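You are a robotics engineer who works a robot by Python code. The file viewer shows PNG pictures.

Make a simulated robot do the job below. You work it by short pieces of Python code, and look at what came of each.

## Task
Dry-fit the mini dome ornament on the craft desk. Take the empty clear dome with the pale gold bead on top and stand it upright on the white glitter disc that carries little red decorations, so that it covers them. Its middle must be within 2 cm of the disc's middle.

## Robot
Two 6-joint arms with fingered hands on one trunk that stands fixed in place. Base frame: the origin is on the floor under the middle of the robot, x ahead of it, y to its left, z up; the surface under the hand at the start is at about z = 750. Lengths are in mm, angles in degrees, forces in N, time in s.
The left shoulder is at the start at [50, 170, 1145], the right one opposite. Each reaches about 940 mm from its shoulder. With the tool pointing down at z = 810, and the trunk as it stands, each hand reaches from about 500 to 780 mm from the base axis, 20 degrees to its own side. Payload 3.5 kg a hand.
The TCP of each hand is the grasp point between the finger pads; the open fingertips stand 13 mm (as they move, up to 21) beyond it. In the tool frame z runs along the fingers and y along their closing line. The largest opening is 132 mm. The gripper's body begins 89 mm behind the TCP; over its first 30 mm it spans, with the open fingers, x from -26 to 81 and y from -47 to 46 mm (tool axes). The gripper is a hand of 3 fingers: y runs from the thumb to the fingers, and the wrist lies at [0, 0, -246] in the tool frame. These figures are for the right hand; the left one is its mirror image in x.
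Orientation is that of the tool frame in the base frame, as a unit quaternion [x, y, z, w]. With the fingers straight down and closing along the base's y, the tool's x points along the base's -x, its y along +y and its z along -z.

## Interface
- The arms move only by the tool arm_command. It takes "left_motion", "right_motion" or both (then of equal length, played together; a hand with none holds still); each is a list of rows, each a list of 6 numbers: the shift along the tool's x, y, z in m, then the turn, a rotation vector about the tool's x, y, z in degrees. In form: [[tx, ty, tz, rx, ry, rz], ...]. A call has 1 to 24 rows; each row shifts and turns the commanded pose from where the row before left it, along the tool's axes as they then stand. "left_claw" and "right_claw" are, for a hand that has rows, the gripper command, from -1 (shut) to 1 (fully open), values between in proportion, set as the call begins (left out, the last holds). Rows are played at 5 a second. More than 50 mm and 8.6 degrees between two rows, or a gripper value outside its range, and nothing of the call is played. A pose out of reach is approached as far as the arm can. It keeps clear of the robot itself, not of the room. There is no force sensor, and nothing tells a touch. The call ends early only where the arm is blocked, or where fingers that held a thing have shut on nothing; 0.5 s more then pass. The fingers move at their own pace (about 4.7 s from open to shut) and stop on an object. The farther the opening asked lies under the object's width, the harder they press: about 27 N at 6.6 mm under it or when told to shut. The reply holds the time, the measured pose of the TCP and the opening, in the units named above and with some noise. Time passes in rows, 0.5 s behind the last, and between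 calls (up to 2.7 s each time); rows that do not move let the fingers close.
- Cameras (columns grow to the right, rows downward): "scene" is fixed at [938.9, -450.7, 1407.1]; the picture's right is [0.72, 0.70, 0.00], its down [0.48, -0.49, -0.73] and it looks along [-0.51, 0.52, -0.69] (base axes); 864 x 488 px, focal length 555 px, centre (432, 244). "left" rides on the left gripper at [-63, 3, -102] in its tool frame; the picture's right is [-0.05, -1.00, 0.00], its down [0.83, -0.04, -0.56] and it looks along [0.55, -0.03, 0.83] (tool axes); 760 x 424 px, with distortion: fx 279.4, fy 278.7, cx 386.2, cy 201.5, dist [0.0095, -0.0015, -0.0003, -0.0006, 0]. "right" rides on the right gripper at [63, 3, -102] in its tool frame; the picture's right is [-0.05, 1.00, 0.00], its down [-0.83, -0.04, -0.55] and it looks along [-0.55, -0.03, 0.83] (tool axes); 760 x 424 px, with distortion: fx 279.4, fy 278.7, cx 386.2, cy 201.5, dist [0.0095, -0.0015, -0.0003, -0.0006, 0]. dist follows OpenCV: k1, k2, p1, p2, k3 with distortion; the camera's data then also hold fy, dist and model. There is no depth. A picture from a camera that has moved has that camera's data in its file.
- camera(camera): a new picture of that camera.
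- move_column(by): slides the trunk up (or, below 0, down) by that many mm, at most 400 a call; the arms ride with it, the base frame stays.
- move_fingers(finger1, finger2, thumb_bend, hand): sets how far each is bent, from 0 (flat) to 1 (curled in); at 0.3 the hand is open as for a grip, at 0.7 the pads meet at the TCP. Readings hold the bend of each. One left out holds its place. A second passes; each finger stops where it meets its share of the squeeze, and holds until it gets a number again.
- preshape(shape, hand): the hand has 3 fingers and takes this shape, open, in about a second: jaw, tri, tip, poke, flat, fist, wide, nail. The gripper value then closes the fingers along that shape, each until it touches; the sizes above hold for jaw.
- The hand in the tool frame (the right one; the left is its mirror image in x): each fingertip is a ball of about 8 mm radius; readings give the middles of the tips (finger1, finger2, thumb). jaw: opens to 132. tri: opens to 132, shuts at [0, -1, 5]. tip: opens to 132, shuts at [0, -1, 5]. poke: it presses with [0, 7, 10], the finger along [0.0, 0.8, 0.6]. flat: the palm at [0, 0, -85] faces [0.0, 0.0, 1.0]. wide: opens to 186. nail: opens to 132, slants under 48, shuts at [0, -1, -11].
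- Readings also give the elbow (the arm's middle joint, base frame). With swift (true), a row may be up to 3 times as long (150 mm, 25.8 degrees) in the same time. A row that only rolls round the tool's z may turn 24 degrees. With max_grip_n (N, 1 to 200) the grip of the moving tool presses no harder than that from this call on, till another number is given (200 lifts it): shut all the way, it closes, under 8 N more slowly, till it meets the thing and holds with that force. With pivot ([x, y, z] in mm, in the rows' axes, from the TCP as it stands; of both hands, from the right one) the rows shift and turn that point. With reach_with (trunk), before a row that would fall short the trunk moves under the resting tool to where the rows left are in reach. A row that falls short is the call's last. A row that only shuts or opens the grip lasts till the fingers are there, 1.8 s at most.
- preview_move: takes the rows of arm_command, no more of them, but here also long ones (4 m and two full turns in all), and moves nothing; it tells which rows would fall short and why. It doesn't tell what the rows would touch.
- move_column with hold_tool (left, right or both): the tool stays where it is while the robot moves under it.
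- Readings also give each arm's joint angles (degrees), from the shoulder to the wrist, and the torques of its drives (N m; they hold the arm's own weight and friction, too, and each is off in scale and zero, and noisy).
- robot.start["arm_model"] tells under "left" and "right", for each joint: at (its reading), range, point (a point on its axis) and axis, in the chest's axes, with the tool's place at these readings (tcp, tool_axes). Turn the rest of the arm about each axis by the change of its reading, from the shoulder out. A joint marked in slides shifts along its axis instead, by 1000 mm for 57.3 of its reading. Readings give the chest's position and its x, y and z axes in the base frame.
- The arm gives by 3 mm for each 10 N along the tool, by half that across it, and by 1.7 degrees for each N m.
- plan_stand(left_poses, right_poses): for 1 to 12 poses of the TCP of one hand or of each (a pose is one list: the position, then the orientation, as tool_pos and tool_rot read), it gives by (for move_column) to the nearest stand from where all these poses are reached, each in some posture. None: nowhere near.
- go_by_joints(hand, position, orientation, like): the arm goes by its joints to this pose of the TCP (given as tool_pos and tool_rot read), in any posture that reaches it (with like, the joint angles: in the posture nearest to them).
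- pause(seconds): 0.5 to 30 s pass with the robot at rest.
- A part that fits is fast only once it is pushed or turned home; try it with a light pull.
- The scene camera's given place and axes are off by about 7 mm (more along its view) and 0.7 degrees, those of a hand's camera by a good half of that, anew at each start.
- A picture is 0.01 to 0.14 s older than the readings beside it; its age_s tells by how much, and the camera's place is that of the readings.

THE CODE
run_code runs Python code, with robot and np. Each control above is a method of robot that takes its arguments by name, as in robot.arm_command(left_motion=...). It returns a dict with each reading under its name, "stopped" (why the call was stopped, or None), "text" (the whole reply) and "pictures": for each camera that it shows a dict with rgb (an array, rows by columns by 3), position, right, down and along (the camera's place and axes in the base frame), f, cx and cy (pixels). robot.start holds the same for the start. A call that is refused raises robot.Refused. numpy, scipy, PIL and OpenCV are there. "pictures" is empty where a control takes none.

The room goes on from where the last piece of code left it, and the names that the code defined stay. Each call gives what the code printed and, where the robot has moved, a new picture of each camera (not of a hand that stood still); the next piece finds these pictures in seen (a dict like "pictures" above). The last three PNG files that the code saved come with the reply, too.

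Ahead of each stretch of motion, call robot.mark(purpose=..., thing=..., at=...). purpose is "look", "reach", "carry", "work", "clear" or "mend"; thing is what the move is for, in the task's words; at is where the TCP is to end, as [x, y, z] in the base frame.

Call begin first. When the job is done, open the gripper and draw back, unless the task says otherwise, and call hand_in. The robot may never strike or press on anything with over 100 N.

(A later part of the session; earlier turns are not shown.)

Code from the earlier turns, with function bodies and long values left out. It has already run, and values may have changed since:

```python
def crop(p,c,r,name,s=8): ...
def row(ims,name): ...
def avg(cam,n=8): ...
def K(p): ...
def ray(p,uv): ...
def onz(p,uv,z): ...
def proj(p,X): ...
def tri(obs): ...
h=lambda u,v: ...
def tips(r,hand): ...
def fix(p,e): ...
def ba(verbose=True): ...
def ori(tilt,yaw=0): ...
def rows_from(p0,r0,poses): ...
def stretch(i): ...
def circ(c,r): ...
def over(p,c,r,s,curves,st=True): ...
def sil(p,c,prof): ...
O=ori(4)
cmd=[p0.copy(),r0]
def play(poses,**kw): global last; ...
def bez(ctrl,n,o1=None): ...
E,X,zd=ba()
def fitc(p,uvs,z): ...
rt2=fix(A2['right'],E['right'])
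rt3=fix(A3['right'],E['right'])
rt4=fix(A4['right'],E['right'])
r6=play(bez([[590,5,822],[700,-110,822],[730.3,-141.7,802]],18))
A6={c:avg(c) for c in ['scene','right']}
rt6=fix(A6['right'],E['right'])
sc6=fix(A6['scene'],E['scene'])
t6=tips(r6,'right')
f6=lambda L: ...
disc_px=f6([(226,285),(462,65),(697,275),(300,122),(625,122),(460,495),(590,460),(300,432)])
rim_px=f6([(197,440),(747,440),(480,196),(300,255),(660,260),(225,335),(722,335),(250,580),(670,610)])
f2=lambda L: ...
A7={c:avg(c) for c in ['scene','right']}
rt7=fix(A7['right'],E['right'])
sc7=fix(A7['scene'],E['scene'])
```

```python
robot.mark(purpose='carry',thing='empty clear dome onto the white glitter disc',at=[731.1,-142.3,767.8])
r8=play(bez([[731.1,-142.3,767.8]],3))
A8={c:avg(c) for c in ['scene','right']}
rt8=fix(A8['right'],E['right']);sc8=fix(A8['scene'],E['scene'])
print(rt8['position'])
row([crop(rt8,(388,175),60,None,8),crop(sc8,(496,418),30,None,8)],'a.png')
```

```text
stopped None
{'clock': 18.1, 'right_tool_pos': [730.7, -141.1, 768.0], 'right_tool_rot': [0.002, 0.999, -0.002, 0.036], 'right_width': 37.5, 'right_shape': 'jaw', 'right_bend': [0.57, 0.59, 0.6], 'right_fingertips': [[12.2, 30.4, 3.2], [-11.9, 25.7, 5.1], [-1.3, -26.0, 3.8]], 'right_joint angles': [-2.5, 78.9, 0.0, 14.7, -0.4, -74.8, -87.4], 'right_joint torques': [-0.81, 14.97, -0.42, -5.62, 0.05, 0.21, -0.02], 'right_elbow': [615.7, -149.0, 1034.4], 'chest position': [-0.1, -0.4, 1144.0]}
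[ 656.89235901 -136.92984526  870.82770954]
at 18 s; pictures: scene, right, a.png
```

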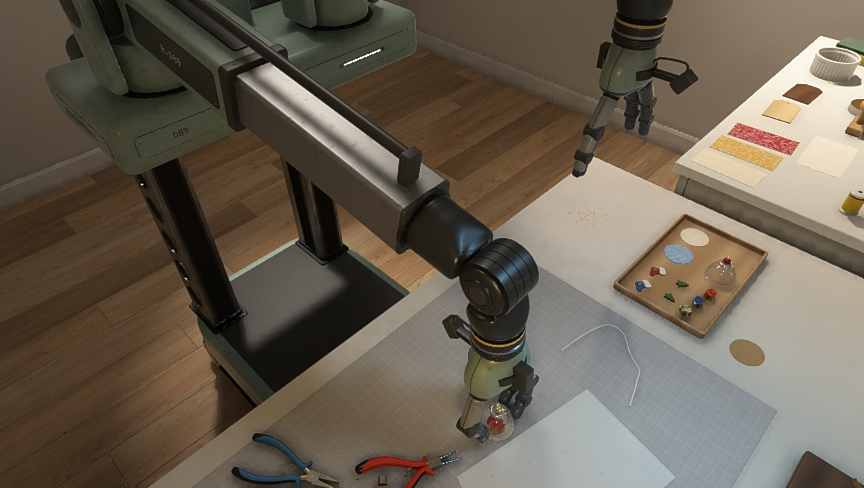

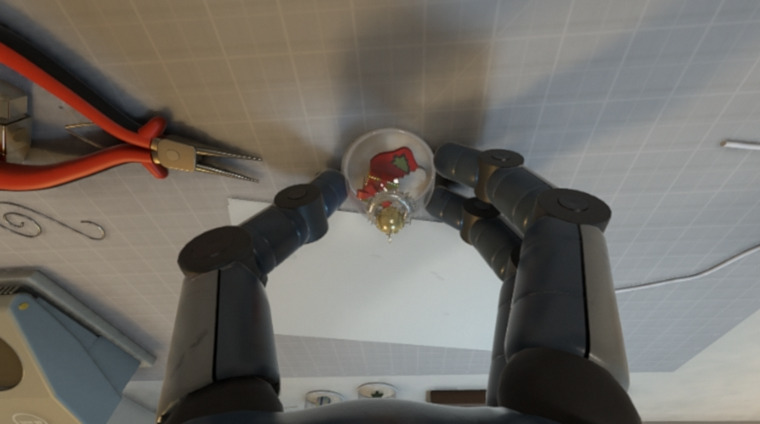

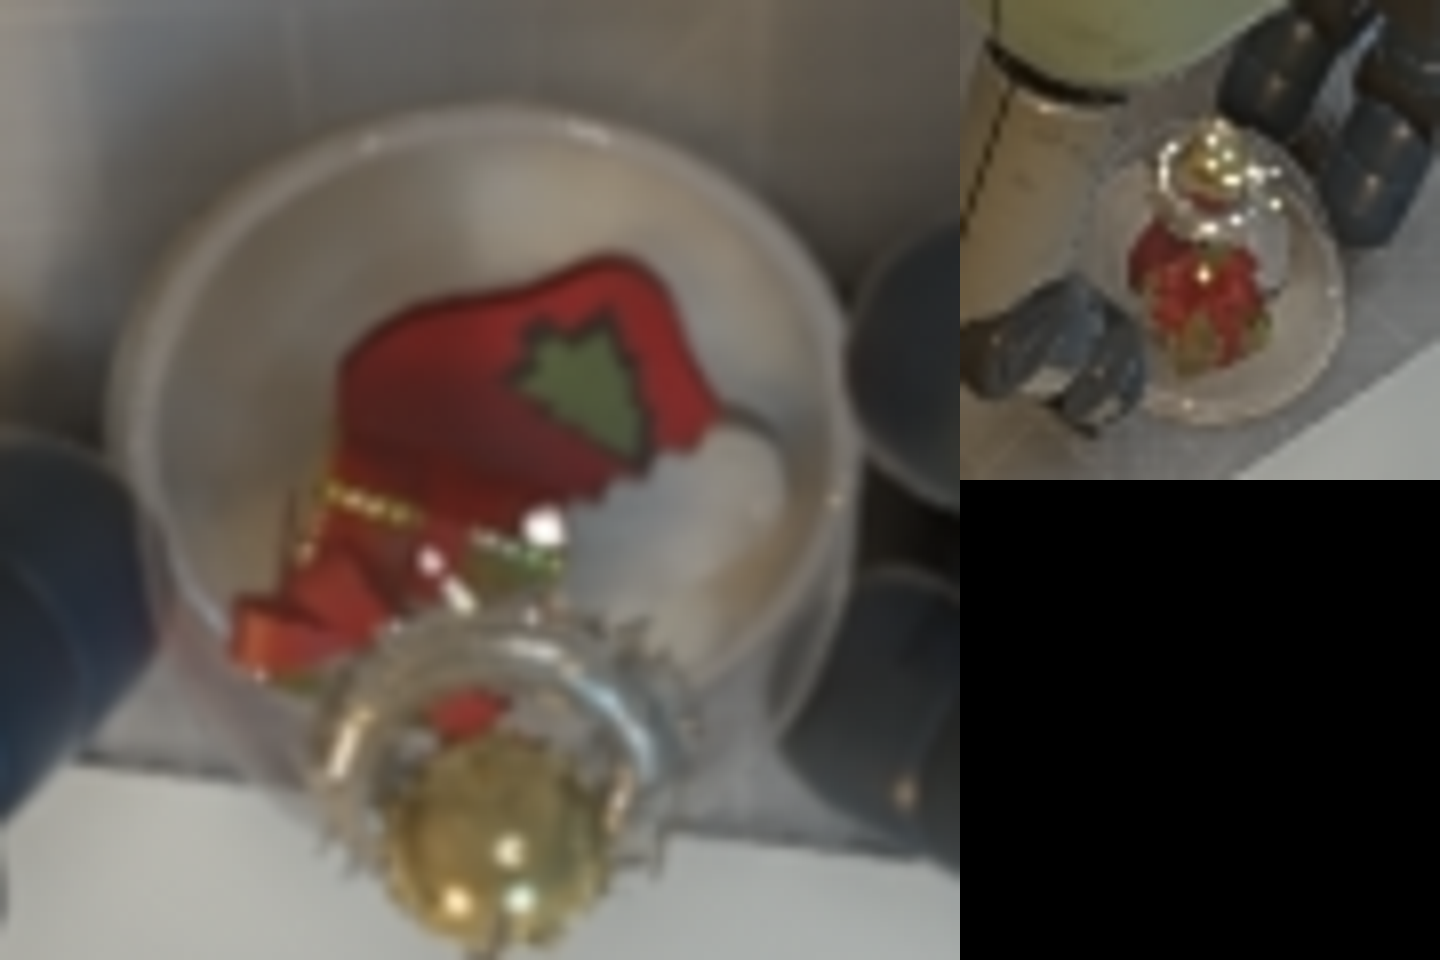

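```python
robot.mark(purpose='clear',thing='empty clear dome on the white glitter disc',at=[680,-150,890])
r9=play([(cmd[0],O),(cmd[0],O)],right_claw=0.0)
if r9['right_width']>55 and min(abs(t[1]) for t in r9['right_fingertips'])>35:
    r10=play(bez([[731,-142.3,830],[725,-143,870],[680,-150,890]],10),right_claw=1.0)
A9={c:avg(c) for c in ['scene','right']}
rt9=fix(A9['right'],E['right']);sc9=fix(A9['scene'],E['scene'])
c=tuple(proj(rt9,[729,-140,765])[0].round().astype(int))
row([crop(rt9,c,45,None,8),crop(sc9,(496,418),30,None,12)],'a.png')
```

```text
stopped None
{'clock': 19.4, 'right_tool_pos': [730.7, -141.0, 767.7], 'right_tool_rot': [0.002, 0.999, -0.002, 0.036], 'right_width': 65.8, 'right_shape': 'jaw', 'right_bend': [0.5, 0.5, 0.5], 'right_fingertips': [[11.8, 41.0, 5.3], [-12.1, 41.3, 5.1], [0.1, -41.6, 4.2]], 'right_joint angles': [-2.5, 78.9, 0.0, 14.7, -0.4, -74.7, -87.4], 'right_joint torques': [-0.35, 15.52, -0.25, -5.65, 0.05, 0.16, -0.03], 'right_elbow': [615.7, -149.0, 1034.4], 'chest position': [-0.1, -0.4, 1144.0]}
stopped None
{'clock': 21.8, 'right_tool_pos': [680.8, -152.0, 888.6], 'right_tool_rot': [0.0, 0.999, -0.002, 0.036], 'right_width': 131.5, 'right_shape': 'jaw', 'right_bend': [0.3, 0.3, 0.3], 'right_fingertips': [[11.7, 74.2, 4.6], [-12.0, 73.4, 5.2], [-0.3, -74.7, 3.8]], 'right_joint angles': [-1.8, 89.1, 0.0, 11.0, -0.3, -85.0, -88.1], 'right_joint torques': [-0.31, 15.1, -0.25, -0.77, 0.04, 0.07, -0.06], 'right_elbow': [561.1, -155.8, 1139.8], 'chest position': [-0.1, -0.5, 1144.0]}
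at 22 s; pictures: scene, right, a.png
```

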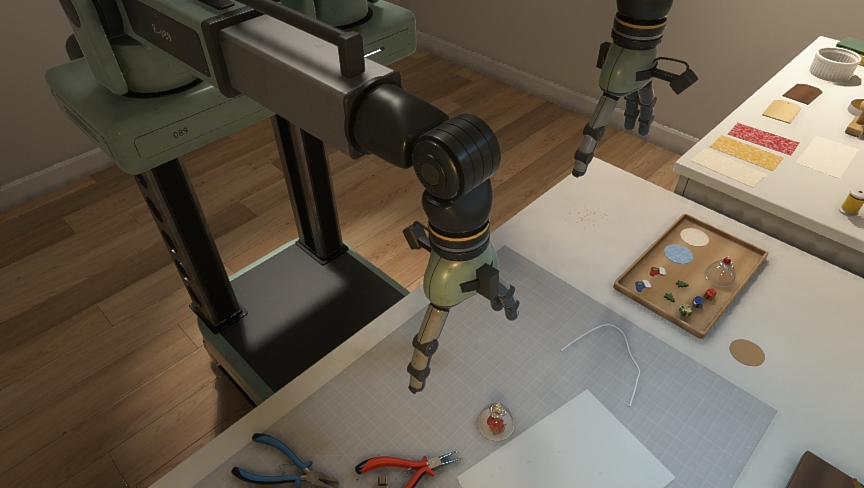

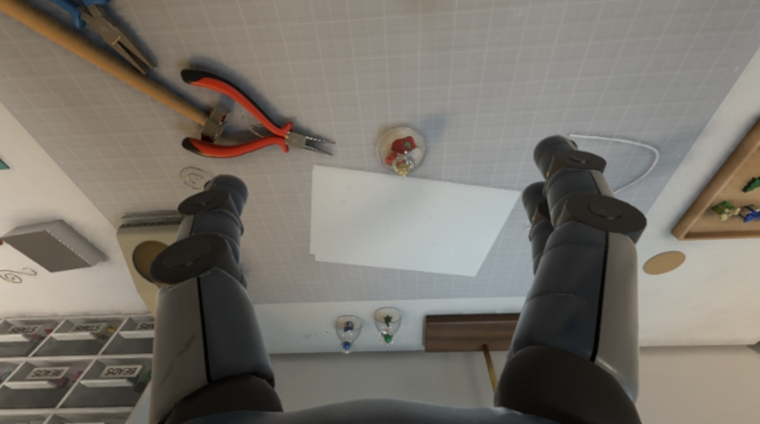

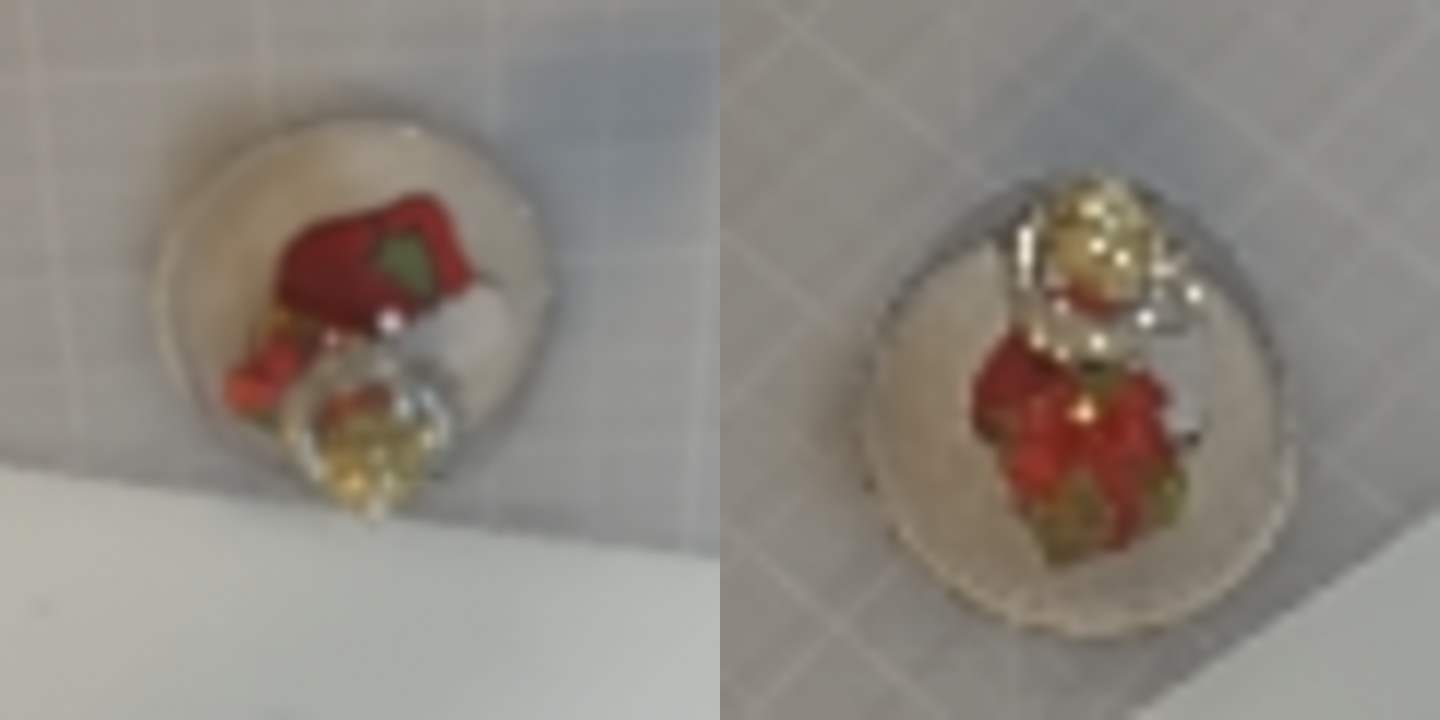

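```python
fr=lambda u,v:(c[0]-45+u/8-.5,c[1]-45+v/8-.5); fs=lambda u,v:(466+(u-720)/12-.5,388+v/12-.5)
print('bead',tri([(rt9,fr(372,458)),(sc9,fs(1098,240))]))
print('disc',tri([(rt9,fr(350,298)),(sc9,fs(1080,437))]))
```

```text
bead (array([ 728.9, -139.5,  787. ]), [0.4, 0.4])
disc (array([ 729.9, -140.2,  748.8]), [0.7, 0.7])
at 22 s; pictures: none, as the robot has not moved
```

Request:
hand_in()

```text
Handed in.
```

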